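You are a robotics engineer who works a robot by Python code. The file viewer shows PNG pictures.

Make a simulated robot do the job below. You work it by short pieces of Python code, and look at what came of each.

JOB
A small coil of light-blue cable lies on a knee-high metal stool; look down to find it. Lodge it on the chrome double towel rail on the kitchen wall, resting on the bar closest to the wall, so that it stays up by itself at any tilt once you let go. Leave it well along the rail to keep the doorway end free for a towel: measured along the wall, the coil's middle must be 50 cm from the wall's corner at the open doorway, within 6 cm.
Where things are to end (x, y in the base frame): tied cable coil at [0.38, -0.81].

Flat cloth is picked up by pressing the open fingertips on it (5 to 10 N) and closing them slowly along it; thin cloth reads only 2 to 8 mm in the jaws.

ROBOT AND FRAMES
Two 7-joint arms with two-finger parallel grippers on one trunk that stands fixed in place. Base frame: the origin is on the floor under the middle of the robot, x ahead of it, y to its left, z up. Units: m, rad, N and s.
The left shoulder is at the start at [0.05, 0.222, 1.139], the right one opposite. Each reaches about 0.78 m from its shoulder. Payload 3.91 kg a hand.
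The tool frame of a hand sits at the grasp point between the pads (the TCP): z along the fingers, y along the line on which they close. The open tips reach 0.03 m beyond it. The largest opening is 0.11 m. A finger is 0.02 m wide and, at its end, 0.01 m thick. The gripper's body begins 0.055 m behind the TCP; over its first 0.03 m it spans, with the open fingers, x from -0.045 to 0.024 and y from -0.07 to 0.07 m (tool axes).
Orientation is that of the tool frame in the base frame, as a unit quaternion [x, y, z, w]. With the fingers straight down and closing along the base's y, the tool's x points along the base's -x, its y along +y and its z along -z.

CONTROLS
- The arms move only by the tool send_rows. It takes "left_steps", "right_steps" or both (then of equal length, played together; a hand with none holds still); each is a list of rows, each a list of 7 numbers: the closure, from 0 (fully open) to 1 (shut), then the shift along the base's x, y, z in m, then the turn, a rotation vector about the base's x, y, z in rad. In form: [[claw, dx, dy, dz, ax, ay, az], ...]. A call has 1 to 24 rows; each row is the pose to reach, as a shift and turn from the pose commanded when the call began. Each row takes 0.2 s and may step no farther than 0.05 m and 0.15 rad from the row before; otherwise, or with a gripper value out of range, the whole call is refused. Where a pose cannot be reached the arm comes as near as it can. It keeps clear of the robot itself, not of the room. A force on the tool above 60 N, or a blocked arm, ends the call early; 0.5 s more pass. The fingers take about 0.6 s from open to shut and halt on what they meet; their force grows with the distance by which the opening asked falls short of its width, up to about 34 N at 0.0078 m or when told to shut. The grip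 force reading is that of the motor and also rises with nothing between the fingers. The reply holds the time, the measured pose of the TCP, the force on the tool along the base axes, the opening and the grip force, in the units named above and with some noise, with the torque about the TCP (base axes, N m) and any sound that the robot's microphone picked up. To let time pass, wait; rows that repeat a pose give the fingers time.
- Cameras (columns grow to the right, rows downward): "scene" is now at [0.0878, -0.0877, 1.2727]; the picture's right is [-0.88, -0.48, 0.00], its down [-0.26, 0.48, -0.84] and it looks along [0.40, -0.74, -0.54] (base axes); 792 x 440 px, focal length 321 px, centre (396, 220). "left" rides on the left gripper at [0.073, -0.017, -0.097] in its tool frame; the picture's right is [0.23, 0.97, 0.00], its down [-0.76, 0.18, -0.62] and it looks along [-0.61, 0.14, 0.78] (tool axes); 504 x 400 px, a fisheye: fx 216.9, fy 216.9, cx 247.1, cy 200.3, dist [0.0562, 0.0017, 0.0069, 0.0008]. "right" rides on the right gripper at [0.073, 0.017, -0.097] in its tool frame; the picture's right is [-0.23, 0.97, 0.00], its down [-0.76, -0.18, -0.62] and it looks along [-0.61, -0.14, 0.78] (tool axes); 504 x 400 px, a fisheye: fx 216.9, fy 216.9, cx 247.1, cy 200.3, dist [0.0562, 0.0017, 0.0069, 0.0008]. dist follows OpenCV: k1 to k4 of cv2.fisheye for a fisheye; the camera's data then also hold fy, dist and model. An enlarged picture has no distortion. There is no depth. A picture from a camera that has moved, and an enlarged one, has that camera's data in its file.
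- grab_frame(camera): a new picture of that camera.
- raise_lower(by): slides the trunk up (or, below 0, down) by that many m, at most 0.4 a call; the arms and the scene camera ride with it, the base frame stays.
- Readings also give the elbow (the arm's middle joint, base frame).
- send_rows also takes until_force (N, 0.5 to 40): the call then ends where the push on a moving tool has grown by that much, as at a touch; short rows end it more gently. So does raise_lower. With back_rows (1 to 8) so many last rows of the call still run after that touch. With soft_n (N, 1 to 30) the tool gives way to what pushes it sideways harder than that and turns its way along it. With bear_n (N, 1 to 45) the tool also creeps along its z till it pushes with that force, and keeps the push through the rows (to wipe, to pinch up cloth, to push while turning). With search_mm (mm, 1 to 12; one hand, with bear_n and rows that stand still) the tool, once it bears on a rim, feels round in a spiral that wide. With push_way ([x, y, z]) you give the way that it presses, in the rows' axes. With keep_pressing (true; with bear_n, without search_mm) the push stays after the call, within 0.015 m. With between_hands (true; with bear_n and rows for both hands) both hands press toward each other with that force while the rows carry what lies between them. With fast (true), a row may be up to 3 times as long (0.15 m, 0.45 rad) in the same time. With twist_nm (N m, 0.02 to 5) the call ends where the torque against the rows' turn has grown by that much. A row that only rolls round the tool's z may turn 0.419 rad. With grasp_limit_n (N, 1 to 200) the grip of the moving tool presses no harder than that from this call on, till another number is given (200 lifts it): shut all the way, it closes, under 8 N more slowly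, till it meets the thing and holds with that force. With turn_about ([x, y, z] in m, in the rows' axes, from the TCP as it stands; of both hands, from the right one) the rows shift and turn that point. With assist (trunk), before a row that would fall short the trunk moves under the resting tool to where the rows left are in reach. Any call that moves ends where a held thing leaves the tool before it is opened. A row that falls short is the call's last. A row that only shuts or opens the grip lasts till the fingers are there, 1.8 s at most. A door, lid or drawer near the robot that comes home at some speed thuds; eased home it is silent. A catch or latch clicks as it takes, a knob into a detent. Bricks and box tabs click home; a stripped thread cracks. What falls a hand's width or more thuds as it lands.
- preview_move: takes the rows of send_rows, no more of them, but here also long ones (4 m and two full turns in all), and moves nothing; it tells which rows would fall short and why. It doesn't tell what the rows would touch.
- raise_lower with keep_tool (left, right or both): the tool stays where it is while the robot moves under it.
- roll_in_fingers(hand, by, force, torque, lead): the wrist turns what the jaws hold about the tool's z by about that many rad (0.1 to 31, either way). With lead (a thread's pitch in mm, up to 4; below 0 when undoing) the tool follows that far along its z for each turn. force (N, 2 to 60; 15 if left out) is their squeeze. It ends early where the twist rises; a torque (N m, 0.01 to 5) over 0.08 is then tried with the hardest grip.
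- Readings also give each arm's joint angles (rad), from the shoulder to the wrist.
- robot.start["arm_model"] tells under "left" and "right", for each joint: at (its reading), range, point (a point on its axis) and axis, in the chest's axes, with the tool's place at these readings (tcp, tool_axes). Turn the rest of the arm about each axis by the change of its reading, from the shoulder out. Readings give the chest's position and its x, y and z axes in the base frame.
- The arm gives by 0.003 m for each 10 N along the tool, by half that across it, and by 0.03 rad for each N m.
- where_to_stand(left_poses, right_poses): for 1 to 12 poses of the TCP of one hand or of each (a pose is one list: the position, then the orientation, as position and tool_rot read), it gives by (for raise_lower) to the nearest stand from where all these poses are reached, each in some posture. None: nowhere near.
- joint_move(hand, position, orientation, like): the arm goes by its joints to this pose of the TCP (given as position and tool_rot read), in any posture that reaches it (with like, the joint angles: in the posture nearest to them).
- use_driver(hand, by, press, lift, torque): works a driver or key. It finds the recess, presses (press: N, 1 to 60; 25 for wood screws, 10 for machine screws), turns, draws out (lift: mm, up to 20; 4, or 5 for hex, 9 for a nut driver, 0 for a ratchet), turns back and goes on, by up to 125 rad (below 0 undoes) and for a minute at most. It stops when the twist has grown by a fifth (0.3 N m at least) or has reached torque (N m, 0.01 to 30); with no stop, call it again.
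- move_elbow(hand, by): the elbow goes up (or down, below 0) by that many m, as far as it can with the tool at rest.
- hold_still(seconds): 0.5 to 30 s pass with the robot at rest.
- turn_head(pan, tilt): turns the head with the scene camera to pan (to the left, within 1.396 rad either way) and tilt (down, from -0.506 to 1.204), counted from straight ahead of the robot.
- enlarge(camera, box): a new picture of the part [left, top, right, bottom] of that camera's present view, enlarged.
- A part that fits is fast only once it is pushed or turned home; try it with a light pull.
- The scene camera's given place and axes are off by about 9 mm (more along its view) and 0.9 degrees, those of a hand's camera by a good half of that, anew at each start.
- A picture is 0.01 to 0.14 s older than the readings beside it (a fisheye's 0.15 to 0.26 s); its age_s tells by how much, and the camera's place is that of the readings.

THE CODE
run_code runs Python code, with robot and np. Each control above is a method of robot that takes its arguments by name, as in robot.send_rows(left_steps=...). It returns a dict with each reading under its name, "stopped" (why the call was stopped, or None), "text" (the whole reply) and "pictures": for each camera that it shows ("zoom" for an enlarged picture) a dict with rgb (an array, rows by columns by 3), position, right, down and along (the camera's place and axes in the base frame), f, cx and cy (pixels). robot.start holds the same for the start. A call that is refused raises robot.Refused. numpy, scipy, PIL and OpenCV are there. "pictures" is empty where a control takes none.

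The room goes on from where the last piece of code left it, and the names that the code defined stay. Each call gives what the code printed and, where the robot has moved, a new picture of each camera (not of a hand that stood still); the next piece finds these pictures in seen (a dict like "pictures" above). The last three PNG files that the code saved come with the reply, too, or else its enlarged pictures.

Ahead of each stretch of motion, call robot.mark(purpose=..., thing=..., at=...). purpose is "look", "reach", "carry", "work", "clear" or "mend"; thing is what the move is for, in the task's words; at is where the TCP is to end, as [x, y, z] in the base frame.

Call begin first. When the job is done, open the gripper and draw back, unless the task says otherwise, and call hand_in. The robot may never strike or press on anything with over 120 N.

Request:
begin()

```text
The code runs in /workdir/runs/start0.
time_s: 0.0
left_position: [0.277, -0.0429, 1.3551]
left_tool_rot: [-0.001, 1.0, -0.001, 0.001]
left_force: [0.4, 0.1, 0.2]
left_wrist_torque: [0.0, 0.01, 0.0]
left_gripper_width: 0.1101
left_grip_force: 0.1
left_joint angles: [2.707, -0.04, -1.709, 0.981, -0.473, 2.011, -1.936]
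left_elbow: [0.1781, 0.1894, 1.4057]
right_position: [0.2195, -0.2617, 1.2928]
right_tool_rot: [0.001, 1.0, -0.001, 0.0]
right_force: [-0.3, 0.9, 1.3]
right_wrist_torque: [-0.02, 0.01, 0.02]
right_gripper_width: 0.1099
right_grip_force: 0.0
right_joint angles: [0.171, 2.311, 0.73, 1.848, -0.487, 1.99, -2.374]
right_elbow: [0.0281, -0.4349, 1.3525]
trunk travel left (down, up): [-0.381, 0.101]
chest position: [-0.001, -0.0008, 1.1393]
chest axes: [[1.0, 0.0004, 0.0], [-0.0004, 1.0, 0.0], [0.0, 0.0, 1.0]]
head pan, tilt: [-1.072, 0.574]
at 0 s; pictures: scene, right, left
```

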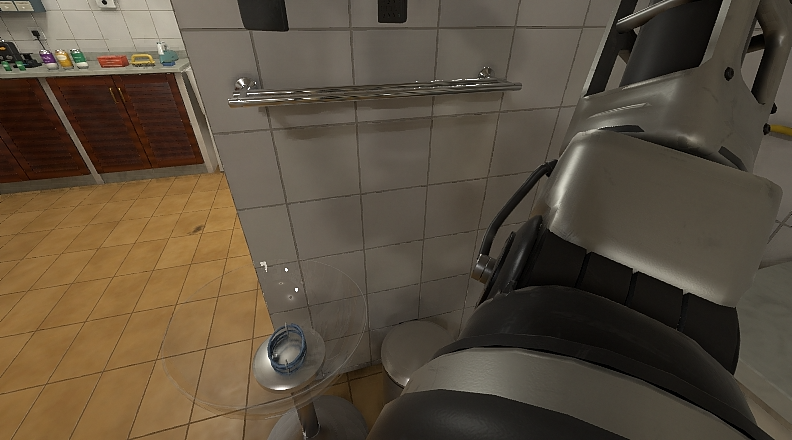

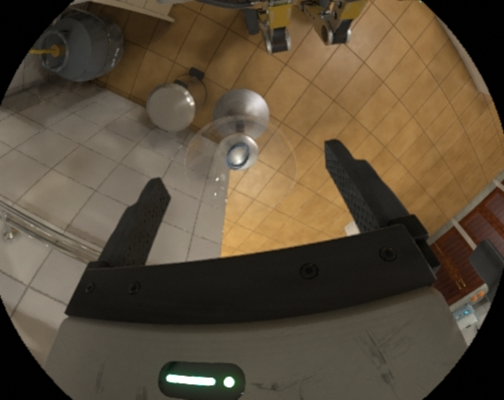

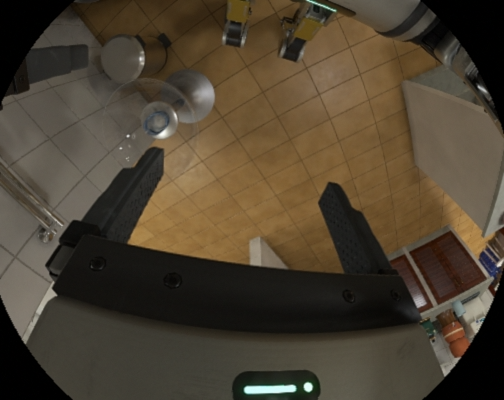

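```python
from PIL import Image
import cv2, json
S=robot.start
print(S.keys())
print(S['arm_model'])
for k,p in S['pictures'].items():
    print(k,{a:(b if a!='rgb' else b.shape) for a,b in p.items()})
z1=robot.enlarge(camera='scene',box=[240,305,340,395])
z2=robot.enlarge(camera='scene',box=[200,50,360,140])
z3=robot.enlarge(camera='scene',box=[400,40,560,130])
for z in (z1,z2,z3):
    p=z['pictures']['zoom'];print({a:(b if a!='rgb' else b.shape) for a,b in p.items()})
print(z1['text'])
```

```text
dict_keys(['stopped', 'text', 'time_s', 'left_position', 'left_tool_rot', 'left_force', 'left_wrist_torque', 'left_gripper_width', 'left_grip_force', 'left_joint angles', 'left_elbow', 'right_position', 'right_tool_rot', 'right_force', 'right_wrist_torque', 'right_gripper_width', 'right_grip_force', 'right_joint angles', 'right_elbow', 'trunk travel left (down, up)', 'chest position', 'chest axes', 'head pan, tilt', 'pictures', 'arm_model'])
{'left': {'at': [2.70735, -0.04067, -1.70815, 0.98122, -0.47246, 2.00992, -1.93487], 'range': [[-1.15192, 2.96706], [-0.40143, 2.56563], [-2.56563, 2.56563], [0.03491, 2.51327], [-2.86234, 2.86234], [-2.00713, 2.00713], [-3.00197, 3.00197]], 'point': [[0.05, 0.1578, 0.0], [0.05, 0.2222, 0.0], [0.0875, 0.2186, 0.0809], [0.1772, 0.1903, 0.2679], [0.2128, 0.1228, 0.3232], [0.276, -0.0428, 0.4066], [0.276, -0.0428, 0.3516]], 'axis': [[0.0, -1.0, 0.0], [-0.9072, 0.0, 0.4207], [-0.4203, 0.0406, -0.9065], [0.901, 0.1368, -0.4117], [-0.3228, 0.8453, -0.4257], [0.9342, 0.3568, 0.0001], [-0.0003, 0.0006, 1.0]], 'slides': [False, False, False, False, False, False, False], 'tcp': [0.2761, -0.0429, 0.2166], 'tool_axes': [[-1.0, -0.0007, -0.0003], [-0.0007, 1.0, -0.0006], [0.0003, -0.0006, -1.0]]}, 'right': {'at': [0.17139, 2.31134, 0.73025, 1.84761,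 -0.48764, 1.98985, -2.3733], 'range': [[-1.15192, 2.96706], [-0.40143, 2.56563], [-2.56563, 2.56563], [0.03491, 2.51327], [-2.86234, 2.86234], [-2.00713, 2.00713], [-3.00197, 3.00197]], 'point': [[0.05, -0.1578, 0.0], [0.05, -0.2222, 0.0], [0.0397, -0.2881, 0.0594], [0.0288, -0.4329, 0.2101], [0.0906, -0.3861, 0.2638], [0.2193, -0.2618, 0.3435], [0.2193, -0.2618, 0.2885]], 'axis': [[0.0, -1.0, 0.0], [-0.9854, 0.0, -0.1705], [-0.115, -0.7381, 0.6648], [-0.7511, 0.5026, 0.4281], [0.6568, 0.6347, 0.4071], [-0.695, 0.7191, 0.0002], [0.0001, 0.0003, -1.0]], 'slides': [False, False, False, False, False, False, False], 'tcp': [0.2193, -0.2618, 0.1535], 'tool_axes': [[-1.0, -0.0001, -0.0001], [-0.0001, 1.0, 0.0003], [0.0001, 0.0003, -1.0]]}}
scene {'position': array([ 0.0878, -0.0877,  1.2727]), 'right': array([-0.878 , -0.4786,  0.    ]), 'down': array([-0.2603,  0.4775, -0.8392]), 'along': array([ 0.4017, -0.7368, -0.5438]), 'f': 320.7, 'cx': 396.0, 'cy': 220.0, 'age_s': 0.028, 'rgb': (440, 792, 3)}
right {'position': array([ 0.1463, -0.2453,  1.3917]), 'right': array([2.277e-01, 9.738e-01, 1.000e-04]), 'down': array([ 0.7612, -0.178 ,  0.6237]), 'along': array([ 0.6073, -0.1419, -0.7817]), 'f': 216.9, 'cx': 247.1, 'cy': 200.3, 'fy': 216.9, 'dist': array([0.0562, 0.0017, 0.0069, 0.0008]), 'model': 'fisheye', 'age_s': 0.235, 'rgb': (400, 504, 3)}
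left {'position': array([ 0.2044, -0.0596,  1.4531]), 'right': array([-2.280e-01,  9.737e-01, -5.000e-04]), 'down': array([0.761 , 0.1785, 0.6237]), 'along': array([ 0.6074,  0.1417, -0.7816]), 'f': 216.9, 'cx': 247.1, 'cy': 200.3, 'fy': 216.9, 'dist': array([0.0562, 0.0017, 0.0069, 0.0008]), 'model': 'fisheye', 'age_s': 0.198, 'rgb': (400, 504, 3)}
{'position': array([ 0.0878, -0.0877,  1.2727]), 'right': array([-0.878 , -0.4786,  0.    ]), 'down': array([-0.2603,  0.4775, -0.8392]), 'along': array([ 0.4017, -0.7368, -0.5438]), 'f': 1568.0, 'cx': 914.2, 'cy': -415.6, 'age_s': 0.028, 'rgb': (440, 792, 3)}
{'position': array([ 0.0878, -0.0877,  1.2727]), 'right': array([-0.878 , -0.4786,  0.    ]), 'down': array([-0.2603,  0.4775, -0.8392]), 'along': array([ 0.4017, -0.7368, -0.5438]), 'f': 1568.0, 'cx': 963.1, 'cy': 831.1, 'age_s': 0.028, 'rgb': (440, 792, 3)}
{'position': array([ 0.0878, -0.0877,  1.2727]), 'right': array([-0.878 , -0.4786,  0.    ]), 'down': array([-0.2603,  0.4775, -0.8392]), 'along': array([ 0.4017, -0.7368, -0.5438]), 'f': 1568.0, 'cx': -14.7, 'cy': 880.0, 'age_s': 0.028, 'rgb': (440, 792, 3)}
4.89 times; it has an f, cx and cy of its own
at 0 s; pictures: 002_zoom.png, 003_zoom.png, 004_zoom.png
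```

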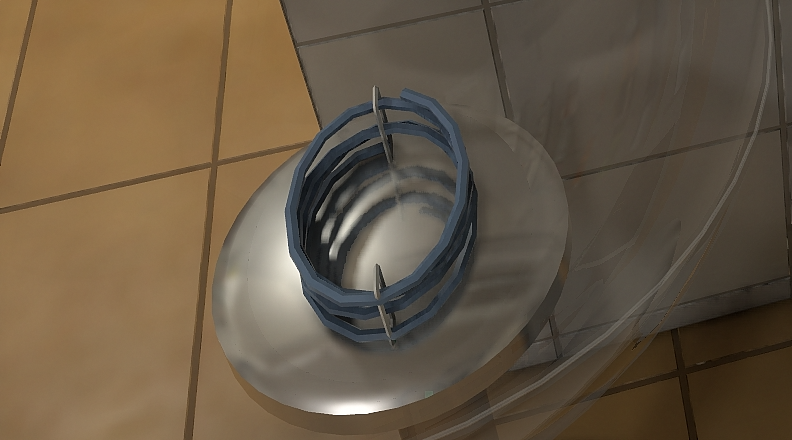

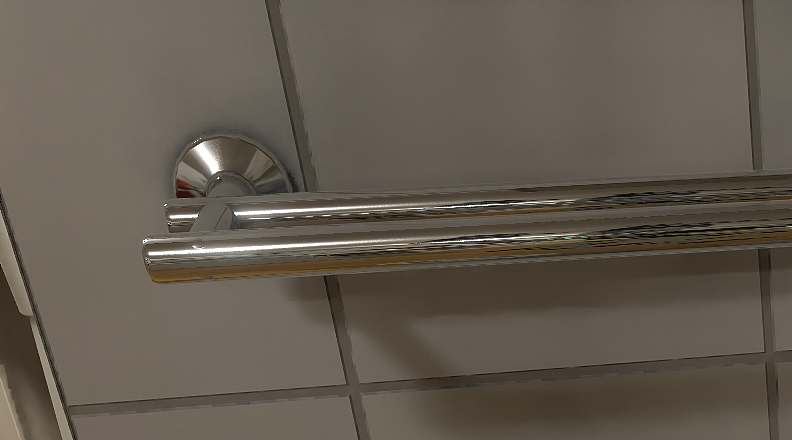

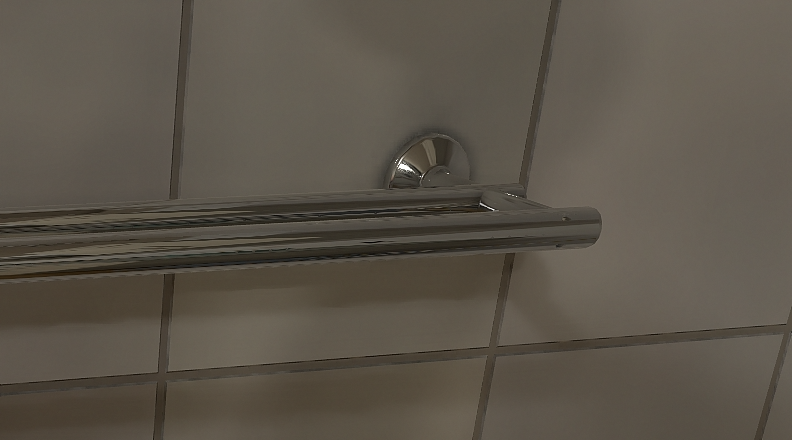

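```python
Z={}
Z['s_coil']=z1['pictures']['zoom'];Z['s_railL']=z2['pictures']['zoom'];Z['s_railR']=z3['pictures']['zoom']
def zoom(name,cam,box):
    r=robot.enlarge(camera=cam,box=box); p=r['pictures']['zoom']; Z[name]=p
    print(name,r['text'].split('\n')[0],{a:(b if a!='rgb' else b.shape) for a,b in p.items()})
    return p
zoom('r_coil','right',[208,130,268,178])
zoom('l_coil','left',[128,98,188,146])
zoom('r_rail','right',[0,170,130,290])
```

```text
r_coil 8.10 times; it has an f, cx and cy of its own {'position': array([ 0.1463, -0.2453,  1.3917]), 'right': array([2.277e-01, 9.738e-01, 1.000e-04]), 'down': array([ 0.7612, -0.178 ,  0.6237]), 'along': array([ 0.6073, -0.1419, -0.7817]), 'f': 1757.0, 'cx': 329.0, 'cy': 638.8, 'age_s': 0.235, 'rgb': (504, 504, 3)}
l_coil 6.45 times; it has an f, cx and cy of its own {'position': array([ 0.2044, -0.0596,  1.4531]), 'right': array([-2.280e-01,  9.737e-01, -5.000e-04]), 'down': array([0.761 , 0.1785, 0.6237]), 'along': array([ 0.6074,  0.1417, -0.7816]), 'f': 1398.6, 'cx': 899.6, 'cy': 820.4, 'age_s': 0.198, 'rgb': (504, 504, 3)}
r_rail 1.76 times; it has an f, cx and cy of its own {'position': array([ 0.1463, -0.2453,  1.3917]), 'right': array([2.277e-01, 9.738e-01, 1.000e-04]), 'down': array([ 0.7612, -0.178 ,  0.6237]), 'along': array([ 0.6073, -0.1419, -0.7817]), 'f': 380.7, 'cx': 728.8, 'cy': 161.4, 'age_s': 0.235, 'rgb': (504, 504, 3)}
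at 0 s; pictures: 005_zoom.png, 006_zoom.png, 007_zoom.png
```

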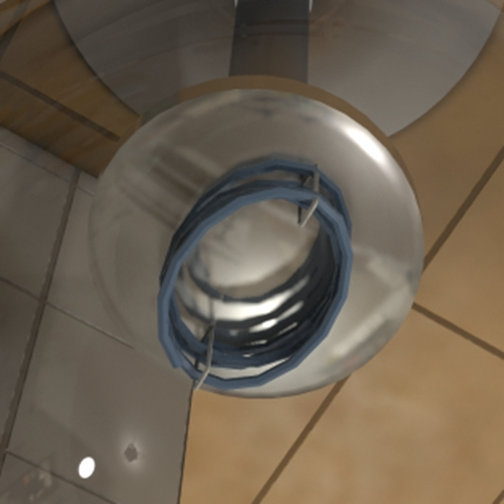

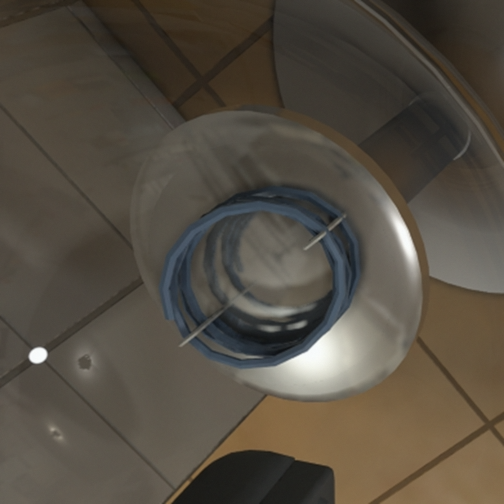

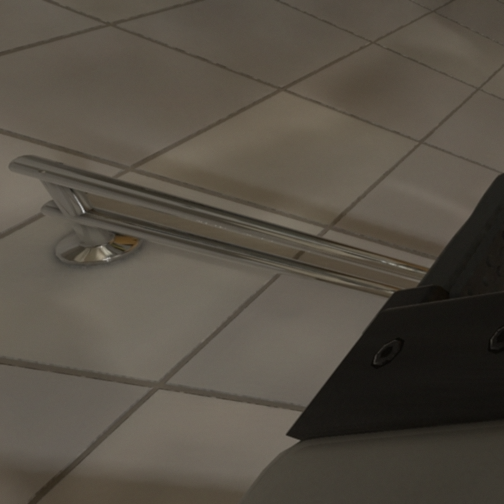

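```python
zoom('l_rail','left',[0,150,110,260])
zoom('r_wall','right',[100,80,300,260])
zoom('s_stool','scene',[140,240,480,440])
```

```text
l_rail 2.07 times; it has an f, cx and cy of its own {'position': array([ 0.2044, -0.0596,  1.4531]), 'right': array([-2.280e-01,  9.737e-01, -5.000e-04]), 'down': array([0.761 , 0.1785, 0.6237]), 'along': array([ 0.6074,  0.1417, -0.7816]), 'f': 447.9, 'cx': 822.4, 'cy': 235.4, 'age_s': 0.198, 'rgb': (504, 504, 3)}
r_wall 2.05 times; it has an f, cx and cy of its own {'position': array([ 0.1463, -0.2453,  1.3917]), 'right': array([2.277e-01, 9.738e-01, 1.000e-04]), 'down': array([ 0.7612, -0.178 ,  0.6237]), 'along': array([ 0.6073, -0.1419, -0.7817]), 'f': 443.9, 'cx': 383.1, 'cy': 336.6, 'age_s': 0.235, 'rgb': (504, 504, 3)}
s_stool 2.20 times; it has an f, cx and cy of its own {'position': array([ 0.0878, -0.0877,  1.2727]), 'right': array([-0.878 , -0.4786,  0.    ]), 'down': array([-0.2603,  0.4775, -0.8392]), 'along': array([ 0.4017, -0.7368, -0.5438]), 'f': 705.6, 'cx': 585.2, 'cy': -44.0, 'age_s': 0.028, 'rgb': (440, 792, 3)}
at 0 s; pictures: 008_zoom.png, 009_zoom.png, 010_zoom.png
```

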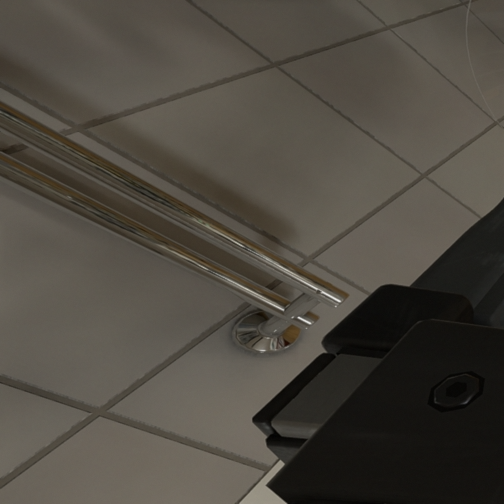

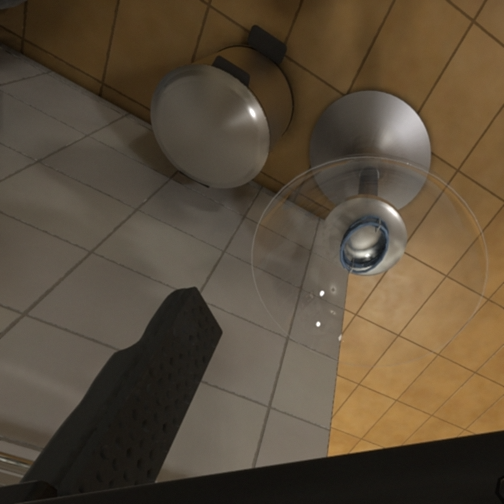

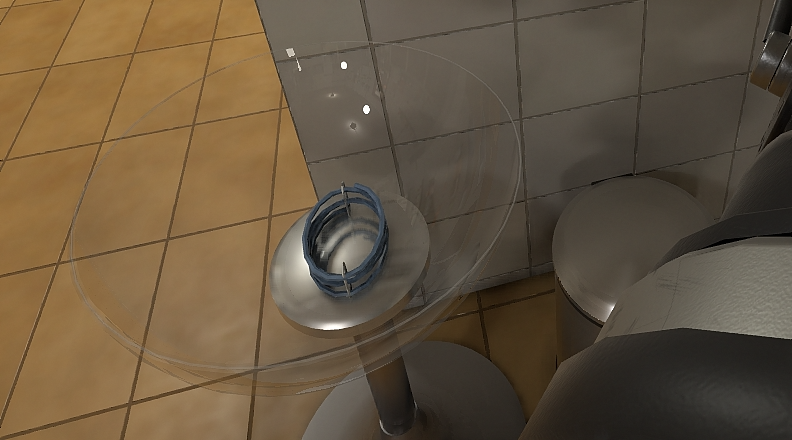

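```python
def ray(p,u,v):
    if p.get('model')=='fisheye':
        K=np.array([[p['f'],0,p['cx']],[0,p['fy'],p['cy']],[0,0,1.]])
        x,y=cv2.fisheye.undistortPoints(np.array([[[u,v]]],float),K,np.array(p['dist'],float))[0,0]
    else:
        x=(u-p['cx'])/p['f'];y=(v-p['cy'])/p['f']
    d=np.array(p['along'])+x*np.array(p['right'])+y*np.array(p['down'])
    return np.array(p['position'],float),d/np.linalg.norm(d)
def proj(p,X):
    X=np.atleast_2d(X)-np.array(p['position'])
    c=np.stack([X@np.array(p['right']),X@np.array(p['down']),X@np.array(p['along'])],1)
    if p.get('model')=='fisheye':
        r=np.hypot(c[:,0],c[:,1]);th=np.arctan2(r,c[:,2]);k=p['dist']
        td=th*(1+k[0]*th**2+k[1]*th**4+k[2]*th**6+k[3]*th**8)
        return np.stack([p['f']*td*c[:,0]/r+p['cx'],p['f']*td*c[:,1]/r+p['cy']],1)
    return np.stack([p['f']*c[:,0]/c[:,2]+p['cx'],p['f']*c[:,1]/c[:,2]+p['cy']],1)
def tri(obs):
    A=np.zeros((3,3));b=np.zeros(3);R=[]
    for n,u,v in obs:
        o,d=ray(Z[n] if isinstance(n,str) else n,u,v);M=np.eye(3)-np.outer(d,d);A+=M;b+=M@o;R.append((o,M))
    X=np.linalg.solve(A,b)
    return X.round(4),[round(float(np.linalg.norm(M@(X-o))),4) for o,M in R]
def hit(p,u,v,ax,val):
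    o,d=ray(Z[p] if isinstance(p,str) else p,u,v);return o+d*(val-o[ax])/d[ax]
print('tieA top',tri([('s_coil',377,87),('r_coil',198,387),('l_coil',181,346)]))
print('tieB top',tri([('s_coil',378,265),('r_coil',301,225),('l_coil',306,248)]))
print('tieB bot',tri([('s_coil',393,345),('r_coil',316,166),('l_coil',345,214)]))
print('end',tri([('s_coil',404,93),('r_coil',175,365),('l_coil',169,317)]))
print('frontL',tri([('s_railL',146,260),('l_rail',344,299)]))
print('backL',tri([('s_railL',167,214),('l_rail',315,320)]))
print('flangeL',tri([('s_railL',232,186),('l_rail',265,330)]))
print('frontR',tri([('s_railR',598,227),('r_rail',12,165)]))
print('backR',tri([('s_railR',523,191),('r_rail',43,209)]))
print('flangeR',tri([('s_railR',428,170),('r_rail',98,247)]))
Image.fromarray(S['pictures']['scene']['rgb']).resize((1584,880),Image.LANCZOS).save('a.png')
```

```text
tieA top (array([ 0.5848, -0.4161,  0.6193]), [0.0082, 0.0105, 0.0119])
tieB top (array([ 0.5113, -0.3433,  0.6171]), [0.0079, 0.0101, 0.0112])
tieB bot (array([ 0.502 , -0.3337,  0.5751]), [0.0074, 0.0102, 0.0108])
end (array([ 0.5723, -0.4239,  0.614 ]), [0.007, 0.01, 0.0105])
frontL (array([ 0.6509, -0.4723,  1.1309]), [0.0051, 0.0051])
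backL (array([ 0.6868, -0.5106,  1.1365]), [0.0062, 0.0062])
flangeL (array([ 0.7213, -0.5725,  1.1344]), [0.0044, 0.0044])
frontR (array([ 0.2095, -0.9101,  1.1305]), [0.0007, 0.0007])
backR (array([ 0.2511, -0.9321,  1.1397]), [0.0001, 0.0001])
flangeR (array([ 0.3002, -0.9363,  1.1449]), [0.0005, 0.0005])
at 0 s; pictures: a.png
```

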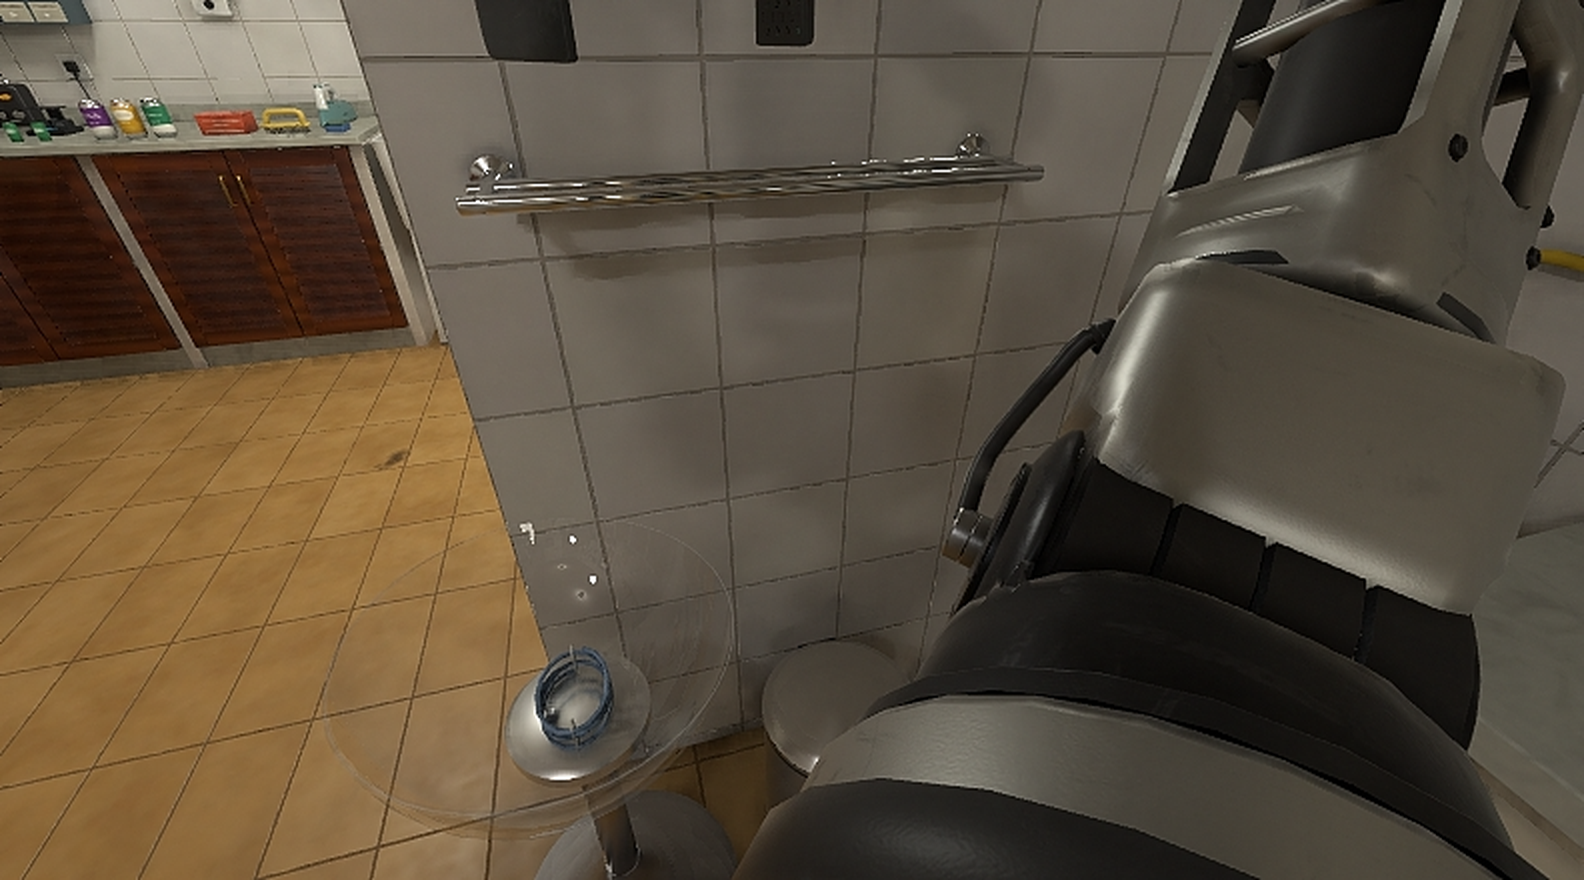

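```python
from scipy.optimize import least_squares
from scipy.spatial.transform import Rotation as Ro
Z['s0']=S['pictures']['scene'];Z['r0']=S['pictures']['right'];Z['l0']=S['pictures']['left']
A=np.array([0.7213,-0.5725,0]);B=np.array([0.30,-0.936,0]);u=(B-A)/np.linalg.norm(B-A);n=np.array([u[1],-u[0],0]);print(u,n)
def wallhit(p,a,b):
    o,d=ray(Z[p] if isinstance(p,str) else p,a,b);X=o+d*((A-o)@n)/(d@n);return round((X-A)@u,3),round(X[2],3)
for a,b in [(505,60),(541,259),(575,406),(599,521),(700,58),(714,246),(722,388),(729,499),(734,588),(877,56),(865,234),(855,371),(846,479),(839,566),(1030,54),(1000,222),(975,355),(955,460),(1166,53),(1121,213),(361,59),(428,267),(476,421),(745,732),(690,748)]:
    print('s',a,b,wallhit('s0',a/2-.25,b/2-.25))
for a,b in [(128,169),(283,88),(321,235),(161,385),(420,140),(373,42),(478,89)]: print('r',a,b,wallhit('r_rail',a,b))
for a,b in [(273,65),(75,130),(424,174),(308,260),(100,413)]: print('l',a,b,wallhit('l_rail',a,b))
for a,b in [(272,410),(289,341),(82,260),(27,312),(118,221),(64,188),(20,219),(98,163),(53,141)]: print('rw',a,b,wallhit('r_wall',a,b))
```

```text
[-0.75713407 -0.65325952  0.        ] [-0.65325952  0.75713407  0.        ]
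s 505 60 (np.float64(0.041), np.float64(1.244))
s 541 259 (np.float64(0.034), np.float64(1.046))
s 575 406 (np.float64(0.037), np.float64(0.85))
s 599 521 (np.float64(0.037), np.float64(0.652))
s 700 58 (np.float64(0.233), np.float64(1.244))
s 714 246 (np.float64(0.235), np.float64(1.048))
s 722 388 (np.float64(0.233), np.float64(0.854))
s 729 499 (np.float64(0.232), np.float64(0.662))
s 734 588 (np.float64(0.23), np.float64(0.471))
s 877 56 (np.float64(0.426), np.float64(1.244))
s 865 234 (np.float64(0.425), np.float64(1.052))
s 855 371 (np.float64(0.422), np.float64(0.86))
s 846 479 (np.float64(0.418), np.float64(0.671))
s 839 566 (np.float64(0.414), np.float64(0.484))
s 1030 54 (np.float64(0.61), np.float64(1.245))
s 1000 222 (np.float64(0.609), np.float64(1.057))
s 975 355 (np.float64(0.605), np.float64(0.867))
s 955 460 (np.float64(0.601), np.float64(0.68))
s 1166 53 (np.float64(0.788), np.float64(1.244))
s 1121 213 (np.float64(0.786), np.float64(1.059))
s 361 59 (np.float64(-0.089), np.float64(1.245))
s 428 267 (np.float64(-0.087), np.float64(1.045))
s 476 421 (np.float64(-0.087), np.float64(0.842))
s 745 732 (np.float64(0.232), np.float64(0.057))
s 690 748 (np.float64(0.119), np.float64(0.04))
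r 128 169 (np.float64(0.61), np.float64(1.06))
r 283 88 (np.float64(0.61), np.float64(0.867))
r 321 235 (np.float64(0.425), np.float64(1.064))
r 161 385 (np.float64(0.424), np.float64(1.244))
r 420 140 (np.float64(0.429), np.float64(0.853))
r 373 42 (np.float64(0.61), np.float64(0.68))
r 478 89 (np.float64(0.426), np.float64(0.664))
l 273 65 (np.float64(0.22), np.float64(0.856))
l 75 130 (np.float64(0.222), np.float64(1.053))
l 424 174 (np.float64(0.024), np.float64(0.841))
l 308 260 (np.float64(0.024), np.float64(1.045))
l 100 413 (np.float64(0.025), np.float64(1.245))
rw 272 410 (np.float64(0.023), np.float64(0.832))
rw 289 341 (np.float64(0.025), np.float64(0.631))
rw 82 260 (np.float64(0.426), np.float64(0.694))
rw 27 312 (np.float64(0.425), np.float64(0.851))
rw 118 221 (np.float64(0.434), np.float64(0.54))
rw 64 188 (np.float64(0.542), np.float64(0.529))
rw 20 219 (np.float64(0.539), np.float64(0.67))
rw 98 163 (np.float64(0.548), np.float64(0.385))
rw 53 141 (np.float64(0.632), np.float64(0.399))
at 0 s; pictures: none, as the robot has not moved
```

```python
tile=[]
for (a,b),(i,j) in zip([(505,60),(541,259),(575,406),(599,521),(700,58),(714,246),(722,388),(729,499),(734,588),(877,56),(865,234),(855,371),(846,479),(839,566),(1030,54),(1000,222),(975,355),(955,460),(1166,53),(1121,213)],
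   [(0,0),(0,1),(0,2),(0,3),(1,0),(1,1),(1,2),(1,3),(1,4),(2,0),(2,1),(2,2),(2,3),(2,4),(3,0),(3,1),(3,2),(3,3),(4,0),(4,1)]):
    if (i,j)!=(0,0): tile.append(('s0',a/2-.25,b/2-.25,i,j))
for (a,b),(i,j) in zip([(128,169),(283,88),(321,235),(161,385),(420,140),(373,42),(478,89)],[(3,1),(3,2),(2,1),(2,0),(2,2),(3,3),(2,3)]): tile.append(('r_rail',a,b,i,j))
for (a,b),(i,j) in zip([(273,65),(75,130),(424,174),(308,260),(100,413)],[(1,2),(1,1),(0,2),(0,1),(0,0)]): tile.append(('l_rail',a,b,i,j))
for (a,b),(i,j) in zip([(272,410),(289,341),(27,312)],[(0,2),(0,3),(2,2)]): tile.append(('r_wall',a,b,i,j))
pts={'tieA':[('s_coil',377,87),('r_coil',198,387),('l_coil',181,346)],
'tieB':[('s_coil',378,265),('r_coil',301,225),('l_coil',306,248)],
'tieBb':[('s_coil',393,345),('r_coil',316,166),('l_coil',345,214)],
'end':[('s_coil',404,93),('r_coil',175,365),('l_coil',169,317)],
'frontL':[('s_railL',146,260),('l_rail',344,299)],
'backL':[('s_railL',167,214),('l_rail',315,320)],
'frontR':[('s_railR',598,227),('r_rail',12,165)],
'backR':[('s_railR',523,191),('r_rail',43,209)]}
def corr(p,c):
    M=np.stack([p['right'],p['down'],p['along']],1);M2=M@Ro.from_rotvec(c[:3]).as_matrix()
    q=dict(p);q['right'],q['down'],q['along']=M2.T;q['position']=np.array(p['position'])+M@c[3:];return q
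ci={'s':0,'r':1,'l':2}
def wallpt(w,i,j):
    ang,x0,y0,z0,tw,th=w
    return np.array([x0+np.cos(ang)*tw*i,y0+np.sin(ang)*tw*i,z0-th*j])
def BA(tile,pts,sig_t=0.002,sig_p=0.0015,x0=None,verbose=True):
    names=list(pts)
    x0=np.concatenate([np.zeros(18),[np.arctan2(u[1],u[0]),*(A+0.03*u)[:2],1.244,0.2,0.2]]+[tri(pts[k])[0] for k in names])
    def res(x):
        C=x[:18].reshape(3,6);w=x[18:24];r=[];cache={}
        def cam(nm):
            if nm not in cache: cache[nm]=corr(Z[nm],C[ci[nm[0]]])
            return cache[nm]
        for nm,a,b,i,j in tile:
            p=cam(nm);X=wallpt(w,i,j);o,d=ray(p,a,b);e=(X-o)/np.linalg.norm(X-o);r+=list((e-d)/sig_t)
        for k,nn in enumerate(names):
            X=x[24+3*k:27+3*k]
            for nm,a,b in pts[nn]:
                p=cam(nm);o,d=ray(p,a,b);e=(X-o)/np.linalg.norm(X-o);r+=list((e-d)/sig_p)
        for c,s in zip(C,[1,.55,.55]):
            r+=list(c[:3]/(0.0157/1.4*s))+list(c[3:]/(np.array([.005,.005,.008])*s))
        return np.array(r)
    s=least_squares(res,x0,loss='soft_l1',f_scale=2)
    cov=np.linalg.inv(s.jac.T@s.jac);sd=np.sqrt(np.diag(cov))
    P={k:s.x[24+3*i:27+3*i] for i,k in enumerate(names)}
    if verbose:
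        print('cost',s.cost,len(s.fun));print(s.x[:18].reshape(3,6).round(4));print('wall',s.x[18:24].round(4),sd[18:24].round(4))
        for i,k in enumerate(names):print(k,P[k].round(4),sd[24+3*i:27+3*i].round(4))
    return s.x[:18].reshape(3,6),s.x[18:24],P
np.set_printoptions(suppress=True,precision=4,linewidth=150)
C,W,P=BA(tile,pts)
print(np.degrees(W[0]))
```

```text
cost 43.4083043988079 180
[[-0.0111 -0.0007 -0.0097  0.0001  0.0007 -0.0132]
 [-0.0039 -0.0021  0.0019 -0.0003  0.0017  0.0033]
 [ 0.0085  0.0019  0.0018  0.0001 -0.0014 -0.0011]]
wall [-2.3566  0.699  -0.5898  1.2406  0.2022  0.2021] [0.0057 0.0141 0.0122 0.0048 0.005  0.005 ]
tieA [ 0.6    -0.425   0.5831] [0.0127 0.0087 0.0212]
tieB [ 0.524  -0.3493  0.58  ] [0.0105 0.0067 0.0207]
tieBb [ 0.5148 -0.3397  0.534 ] [0.0106 0.0067 0.0225]
end [ 0.5871 -0.433   0.5778] [0.0124 0.0088 0.0213]
frontL [ 0.6393 -0.4597  1.1314] [0.0118 0.0088 0.0067]
backL [ 0.675  -0.4975  1.1363] [0.0131 0.01   0.0068]
frontR [ 0.2119 -0.9235  1.1258] [0.0045 0.0208 0.0074]
backR [ 0.2549 -0.9479  1.1344] [0.0052 0.0223 0.0074]
-135.022653678935
at 0 s; pictures: none, as the robot has not moved
```

```python
m=np.array([1,-1,0])/np.sqrt(2);uu=np.array([-1,-1,0])/np.sqrt(2);ez=np.array([0,0,1.])
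def sdz(X): X=np.array(X);return np.array([X@uu,X@m,X[2]])
def xyz(s,d,z): return s*uu+d*m+z*ez
def cc(nm): return corr(Z[nm],C[ci[nm[0]]])
def rect(p,s0,d0,z,half=0.08,N=480):
    g=(np.arange(N)-N/2)*2*half/N;Sg,Dg=np.meshgrid(s0+g,d0-g)
    X=Sg[...,None]*uu+Dg[...,None]*m+z*ez
    q=proj(p,X.reshape(-1,3)).reshape(N,N,2).astype(np.float32)
    im=cv2.remap(p['rgb'],q[...,0],q[...,1],cv2.INTER_CUBIC)
    for k in range(0,N,int(round(N*0.02/(2*half)))):
        im[k,::6]=(255,255,0);im[::6,k]=(255,255,0)
    return im
for k in P: print(k,sdz(P[k]))
c0=sdz((P['tieA']+P['tieB'])/2);print(c0)
Image.fromarray(np.hstack([rect(cc(k),c0[0],c0[1],0.574) for k in ['s_coil','r_coil','l_coil']])).save('a.png')
AM=S['arm_model']['right']
def fk(q,full=False):
    R=np.eye(3);t=np.zeros(3);ps=[]
    for i in range(7):
        p=np.array(AM['point'][i]);a=np.array(AM['axis'][i]);a=a/np.linalg.norm(a)
        ps.append(R@p+t)
        Ri=Ro.from_rotvec(a*(q[i]-AM['at'][i])).as_matrix()
        t=R@(p-Ri@p)+t;R=R@Ri
    T=R@np.array(AM['tcp'])+t;M=R@np.array(AM['tool_axes']).T
    return (T,M,ps) if full else (T,M)
lo,hi=np.array(AM['range']).T
def ik(X,M,cz,q0,w=0.002):
    def r(q):
        T,Mq=fk(q);return np.concatenate([T+[0,0,cz]-X,0.3*Ro.from_matrix(Mq@M.T).as_rotvec(),w*(q-q0)])
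    s=least_squares(r,np.clip(q0,lo+.03,hi-.03),bounds=(lo+.02,hi-.02));return s.x,np.linalg.norm(s.fun[:6])
def toolM(p,sign=1,yaw=0):
    Rz=Ro.from_rotvec([0,0,yaw]).as_matrix();mm=Rz@m
    z=-np.cos(p)*ez+np.sin(p)*mm;x=sign*(np.cos(p)*mm+np.sin(p)*ez);return np.stack([x,np.cross(z,x),z],1)
for pd in (25,35,45,55):
    M=toolM(np.radians(pd));qq=list(Ro.from_matrix(M).as_quat())
    g=list(xyz(c0[0],c0[1]-.012,0.565))+qq;pl=list(xyz(0.304,0.81,1.18))+qq;pl2=list(xyz(0.304,0.81,1.22))+qq
    print(pd,robot.where_to_stand(right_poses=[g])['text'],robot.where_to_stand(right_poses=[pl,pl2])['text'],robot.where_to_stand(right_poses=[g,pl,pl2])['text'],sep='\n  ')
```

```text
tieA [-0.1238  0.7248  0.5831]
tieB [-0.1235  0.6175  0.58  ]
tieBb [-0.1239  0.6042  0.534 ]
end [-0.1089  0.7213  0.5778]
frontL [-0.127   0.7771  1.1314]
backL [-0.1255  0.8291  1.1363]
frontR [0.5032 0.8028 1.1258]
backR [0.49   0.8505 1.1344]
[-0.1236  0.6711  0.5816]
25
  by: -0.3
  by: None
  by: None
35
  by: -0.3
  by: 0.1
  by: None
45
  by: -0.3
  by: 0.1
  by: None
55
  by: -0.3
  by: 0.1
  by: None
at 0 s; pictures: scene, a.png
```

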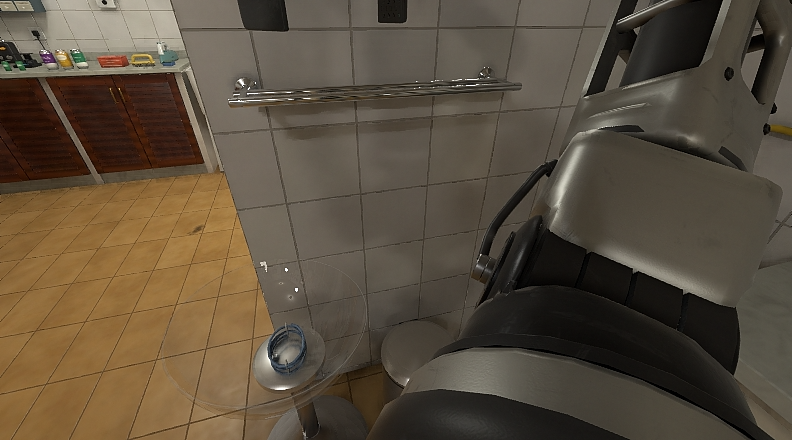

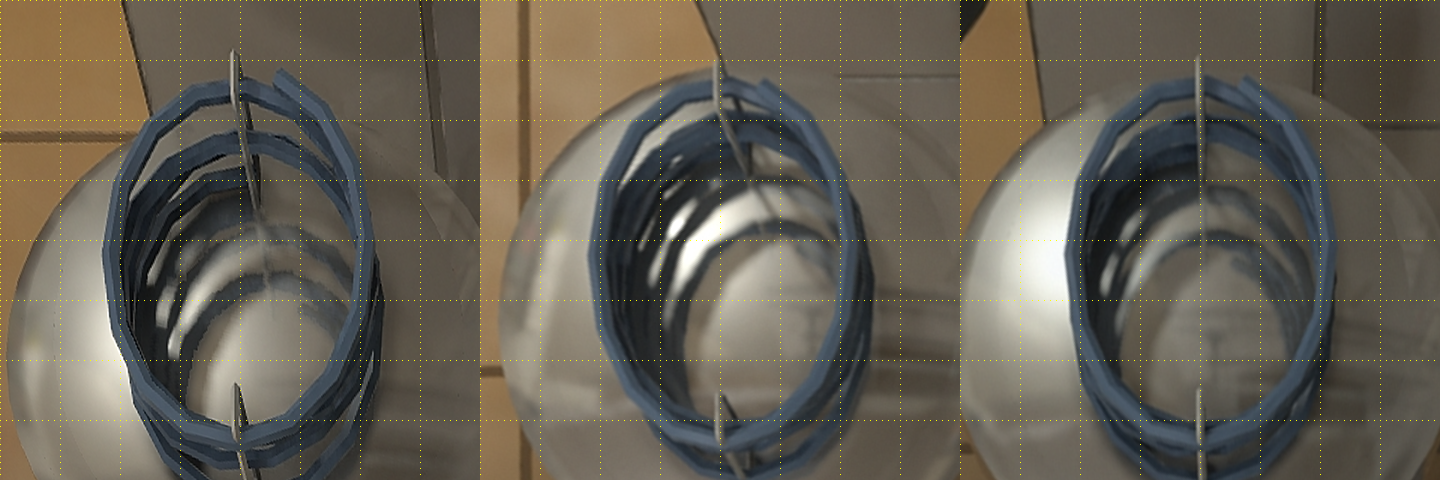

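```python
q0=np.array(AM['at']);rng=np.random.default_rng(0)
def sols(X,M,cz,n=25):
    out=[]
    for k in range(n):
        qi=q0 if k==0 else rng.uniform(lo,hi)
        q,e=ik(X,M,cz,qi,w=0.0005)
        if e<0.002: out.append(q)
    return out
for sign in (1,-1):
  for pd in (35,45):
    M=toolM(np.radians(pd),sign)
    for nm,X,cz in [('grasp',xyz(-.124,.655,.565),0.839),('pre',xyz(-.124,.60,.68),0.839),('place',xyz(.304,.805,1.18),1.139),('place',xyz(.304,.805,1.22),1.22)]:
        s=sols(X,M,cz,12);s.sort(key=lambda q:np.linalg.norm(q-q0))
        print(sign,pd,nm,cz,len(s))
        for q in s[:3]: print('    ',q.round(2),(fk(q,True)[2][3]+[0,0,cz]).round(2))
```

```text
1 35 grasp 0.839 5
     [ 0.85  0.83 -0.9   1.55  0.51 -1.49 -1.81] [ 0.22 -0.43  0.71]
     [ 0.66  0.67 -0.54  1.55 -2.84  1.58  1.12] [ 0.21 -0.4   0.66]
     [ 0.66  0.67 -0.54  1.55 -2.84  1.58  1.12] [ 0.21 -0.4   0.66]
1 35 pre 0.839 5
     [ 0.78 -0.38  0.47  1.84  2.28  1.69  0.04] [ 0.26 -0.12  0.65]
     [ 0.79  0.67 -0.49  1.84  0.37 -1.99 -2.02] [ 0.23 -0.4   0.68]
     [-0.86  2.41  0.57  1.84 -1.83  1.1   1.86] [ 0.23 -0.41  0.98]
1 35 place 1.139 9
     [-0.26  2.08 -0.1   0.61 -0.93  1.15 -0.08] [ 0.11 -0.48  1.27]
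     [-0.39  1.89  0.65  0.61 -1.58  1.34 -0.01] [ 0.1  -0.5   1.23]
     [-0.44  1.88  0.76  0.61 -1.65  1.36 -0.01] [ 0.11 -0.5   1.23]
1 35 place 1.22 9
     [-0.15  2.04 -0.24  0.77 -0.96  1.03 -0.02] [ 0.09 -0.49  1.34]
     [ 2.18  0.68  1.58  0.77  1.36  1.17 -0.75] [ 0.23 -0.42  1.35]
     [ 1.93  0.71  1.25  0.77  1.85  1.37 -0.74] [ 0.25 -0.43  1.3 ]
1 45 grasp 0.839 6
     [ 0.52  0.57 -0.42  1.62  0.01 -1.53 -2.06] [ 0.19 -0.38  0.63]
     [ 0.63 -0.38  0.64  1.62  2.36  1.12  0.14] [ 0.23 -0.12  0.62]
     [ 0.79  0.83 -0.92  1.62 -2.84  1.48  1.42] [ 0.21 -0.43  0.7 ]
1 45 pre 0.839 7
     [-0.81  2.55  0.43  1.92  1.14 -1.07 -1.02] [ 0.24 -0.38  1.  ]
     [ 0.65 -0.38  0.37  1.92  2.3   1.54  0.1 ] [ 0.23 -0.12  0.63]
     [ 0.65 -0.38  0.37  1.92  2.3   1.54  0.1 ] [ 0.23 -0.12  0.63]
1 45 place 1.139 10
     [ 0.19  1.91 -0.12  0.93 -1.45  1.05  0.14] [ 0.05 -0.5   1.24]
     [ 2.12  0.59  1.4   0.93  1.71  1.18 -0.89] [ 0.25 -0.4   1.26]
     [ 0.22  1.85 -0.03  0.95  1.56 -1.11 -2.98] [ 0.05 -0.51  1.22]
1 45 place 1.22 9
     [-0.35  2.39 -0.94  1.03  0.3   0.58 -0.57] [ 0.13 -0.44  1.41]
     [-0.13  2.26 -0.74  1.03 -0.38  0.59 -0.19] [ 0.09 -0.46  1.39]
     [-0.39  2.42 -0.99  1.03  0.44  0.6  -0.64] [ 0.14 -0.43  1.41]
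-1 35 grasp 0.839 8
     [ 1.92  0.7  -2.55  1.55 -2.    0.9  -1.25] [ 0.28 -0.41  0.9 ]
     [ 1.92  0.7  -2.55  1.55 -2.    0.9  -1.25] [ 0.28 -0.41  0.9 ]
     [ 1.92  0.7  -2.55  1.55 -2.    0.9  -1.25] [ 0.28 -0.41  0.9 ]
-1 35 pre 0.839 8
     [-0.85  2.43  0.55  1.84 -1.82  1.09 -1.28] [ 0.23 -0.41  0.98]
     [-0.79  2.51  0.44  1.84 -1.76  0.99 -1.26] [ 0.24 -0.39  1.  ]
     [ 1.88  0.96 -1.98  1.84 -2.06  1.44 -1.42] [ 0.23 -0.46  0.89]
-1 35 place 1.139 6
     [ 1.83  0.87  0.68  0.61 -0.72 -1.58 -0.54] [ 0.22 -0.46  1.2 ]
     [-0.3   1.95  0.34  0.61  1.78 -1.27 -0.02] [ 0.1  -0.5   1.24]
     [-0.29  1.96  0.3   0.61  1.81 -1.26 -0.02] [ 0.1  -0.5   1.25]
-1 35 place 1.22 5
     [ 1.56  0.88  0.71  0.77 -0.51 -1.62 -0.54] [ 0.23 -0.46  1.23]
     [ 1.95  0.7   1.27  0.77 -1.33 -1.35 -0.75] [ 0.25 -0.43  1.3 ]
     [ 2.15  1.43 -1.54  0.77  1.15 -1.43  0.02] [ 0.1  -0.51  1.25]
-1 45 grasp 0.839 6
     [ 0.79  0.83 -0.92  1.62 -2.84  1.48 -1.73] [ 0.21 -0.43  0.7 ]
     [ 1.44  0.91 -1.86  1.62 -2.51  1.27 -1.32] [ 0.25 -0.45  0.81]
     [ 0.44  0.24 -0.04  1.62  2.84  1.48 -2.41] [ 0.19 -0.29  0.59]
-1 45 pre 0.839 11
     [-0.91  2.41  0.6   1.92 -2.08  1.21 -1.1 ] [ 0.24 -0.41  0.97]
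     [-0.81  2.55  0.43  1.92 -2.    1.07 -1.02] [ 0.24 -0.38  1.  ]
     [ 0.81  0.76 -0.65  1.92 -2.84  1.9  -1.89] [ 0.22 -0.42  0.7 ]
-1 45 place 1.139 9
     [ 0.22  1.85 -0.04  0.95 -1.57  1.1  -2.98] [ 0.05 -0.51  1.22]
     [ 0.22  1.85 -0.03  0.95 -1.57  1.11 -2.98] [ 0.05 -0.51  1.22]
     [ 0.14  1.74  0.26  0.93  1.36 -1.22  0.13] [ 0.06 -0.51  1.2 ]
-1 45 place 1.22 7
     [ 0.27  1.93 -0.39  1.03 -1.36  0.89 -2.96] [ 0.04 -0.5   1.32]
     [ 0.2   2.   -0.45  1.03 -1.21  0.82 -2.98] [ 0.04 -0.5   1.34]
     [ 2.31  0.58  1.73  1.03 -1.76 -0.91 -0.99] [ 0.23 -0.4   1.38]
at 0 s; pictures: none, as the robot has not moved
```

```python
X0=np.array(S['right_position']);M0=Ro.from_quat(S['right_tool_rot']).as_matrix()
def row(c,X,M,Xs,Ms): return [c,*(X-Xs),*Ro.from_matrix(M@Ms.T).as_rotvec()]
def yp(yaw,p,sign):
    return toolM(p,sign,yaw)
for sign,y0 in [(1,np.radians(225)),(1,np.radians(-135)),(-1,np.radians(45))]:
  print(np.abs(yp(y0,0,sign)-M0).max())
  for pd in (40,):
   for dz in (0.30,0.37):
    p=np.radians(pd);rows=[]
    pre=xyz(-.124,.61,.68+dz);g=xyz(-.124,.655,.565+dz)
    for t in np.linspace(0,1,9)[1:]:
        rows.append(row(0,X0+(pre-X0)*t,yp(y0*(1-t),p*t,sign),X0,M0))
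    M=yp(0,p,sign)
    for X in [g,g+[0,0,.08],xyz(0.05,.62,1.0),xyz(.2,.66,1.15),xyz(.304,.805,1.13),xyz(.304,.805,1.08)]:
        rows.append(row(0,X,M,X0,M0))
    r=robot.preview_move(right_steps=rows);print(sign,round(y0,2),pd,dz,r['text'],'\n')
print(r.keys())
```

```text
0.001999996000008023
1 3.93 40 0.3 right hand would fall short: row 7, 8, 9, 10, 11, 12, 13, 14 (row 7: joint 1, 7 at its end (1 is at the shoulder); short by 0.023 m and 2.304 rad; another posture of the arm reaches the last pose; with assist the robot looks for a place from which the rows are in reach) 

1 3.93 40 0.37 right hand would fall short: row 7, 8, 9, 10, 11, 12, 13, 14 (row 7: joint 1, 7 at its end (1 is at the shoulder); short by 0.021 m and 2.356 rad; another posture of the arm reaches the last pose; with assist the robot looks for a place from which the rows are in reach) 

0.00199999600000818
1 -2.36 40 0.3 right hand would fall short: row 3, 4, 5, 6, 7, 8, 9, 10, 11, 12, 13, 14 (row 3: joint 6, 7 at its end (1 is at the shoulder); short by 0.033 m and 0.192 rad; another posture of the arm reaches the last pose; with assist the robot looks for a place from which the rows are in reach) 

1 -2.36 40 0.37 right hand would fall short: row 3, 4, 5, 6, 7, 8, 9, 10, 11, 12, 13, 14 (row 3: joint 6, 7 at its end (1 is at the shoulder); short by 0.039 m and 0.244 rad; another posture of the arm reaches the last pose; with assist the robot looks for a place from which the rows are in reach) 

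0.0019999960000081016
-1 0.79 40 0.3 every row is in reach 

-1 0.79 40 0.37 every row is in reach 

dict_keys(['stopped', 'text', 'every row is in reach', 'pictures'])
at 0 s; pictures: scene
```

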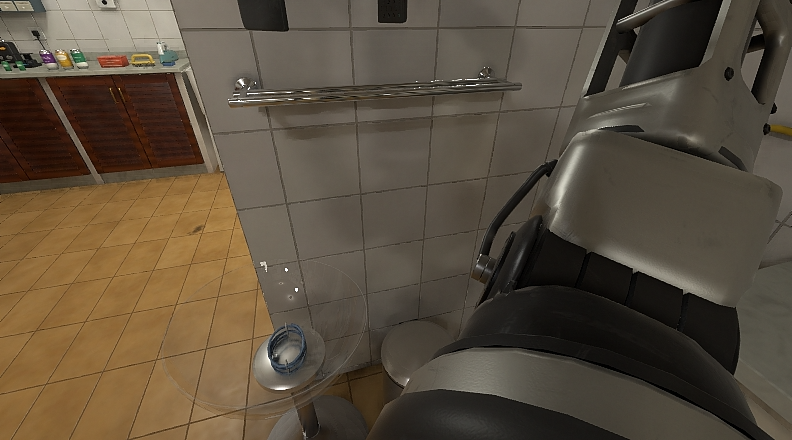

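```python
robot.mark(purpose='reach',thing='coil of light-blue cable',at=[0.2195,-0.2617,0.973])
r=robot.raise_lower(by=-0.31);print(r['text'])
def grab(name,cam):
    Z[name]=robot.grab_frame(camera=cam)['pictures'][cam];return Z[name]
def zoomat(name,cam,X,h,base):
    a,b=proj(cc(base),X)[0];H,Wd=Z[base]['rgb'].shape[:2]
    hx=h*(1.8 if cam=='scene' else 1)
    box=[int(max(0,a-hx)),int(max(0,b-h)),int(min(Wd,a+hx)),int(min(H,b+h))]
    Z[name]=robot.enlarge(camera=cam,box=box)['pictures']['zoom'];return Z[name]
grab('s1','scene');grab('r1','right');grab('l1','left')
cen=xyz(-.124,.668,.557)
zoomat('s_coil1','scene',cen,50,'s1');zoomat('r_coil1','right',cen,38,'r1');zoomat('l_coil1','left',cen,34,'l1')
```

```text
time_s: 4.2
left_position: [0.2747, -0.0437, 1.0467]
left_tool_rot: [-0.001, 1.0, -0.001, 0.001]
left_force: [0.3, -0.8, -1.2]
left_wrist_torque: [0.0, -0.02, 0.01]
left_gripper_width: 0.1101
left_grip_force: 0.1
left_joint angles: [2.707, -0.042, -1.705, 0.981, -0.475, 2.011, -1.934]
left_elbow: [0.1764, 0.1904, 1.0975]
right_position: [0.2195, -0.2617, 0.9835]
right_tool_rot: [0.001, 1.0, -0.001, 0.0]
right_force: [-0.1, -0.1, 1.2]
right_wrist_torque: [-0.02, -0.01, 0.01]
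right_gripper_width: 0.1099
right_grip_force: 0.1
right_joint angles: [0.171, 2.314, 0.73, 1.847, -0.487, 1.99, -2.375]
right_elbow: [0.0312, -0.4284, 1.0392]
trunk travel left (down, up): [-0.071, 0.411]
chest position: [-0.0, -0.0001, 0.8295]
chest axes: [[1.0, 0.0, 0.0], [0.0, 1.0, 0.0], [0.0, 0.0, 1.0]]
head pan, tilt: [-1.072, 0.574]
at 4 s; pictures: scene, right, left, 035_zoom.png, 036_zoom.png, 037_zoom.png
```

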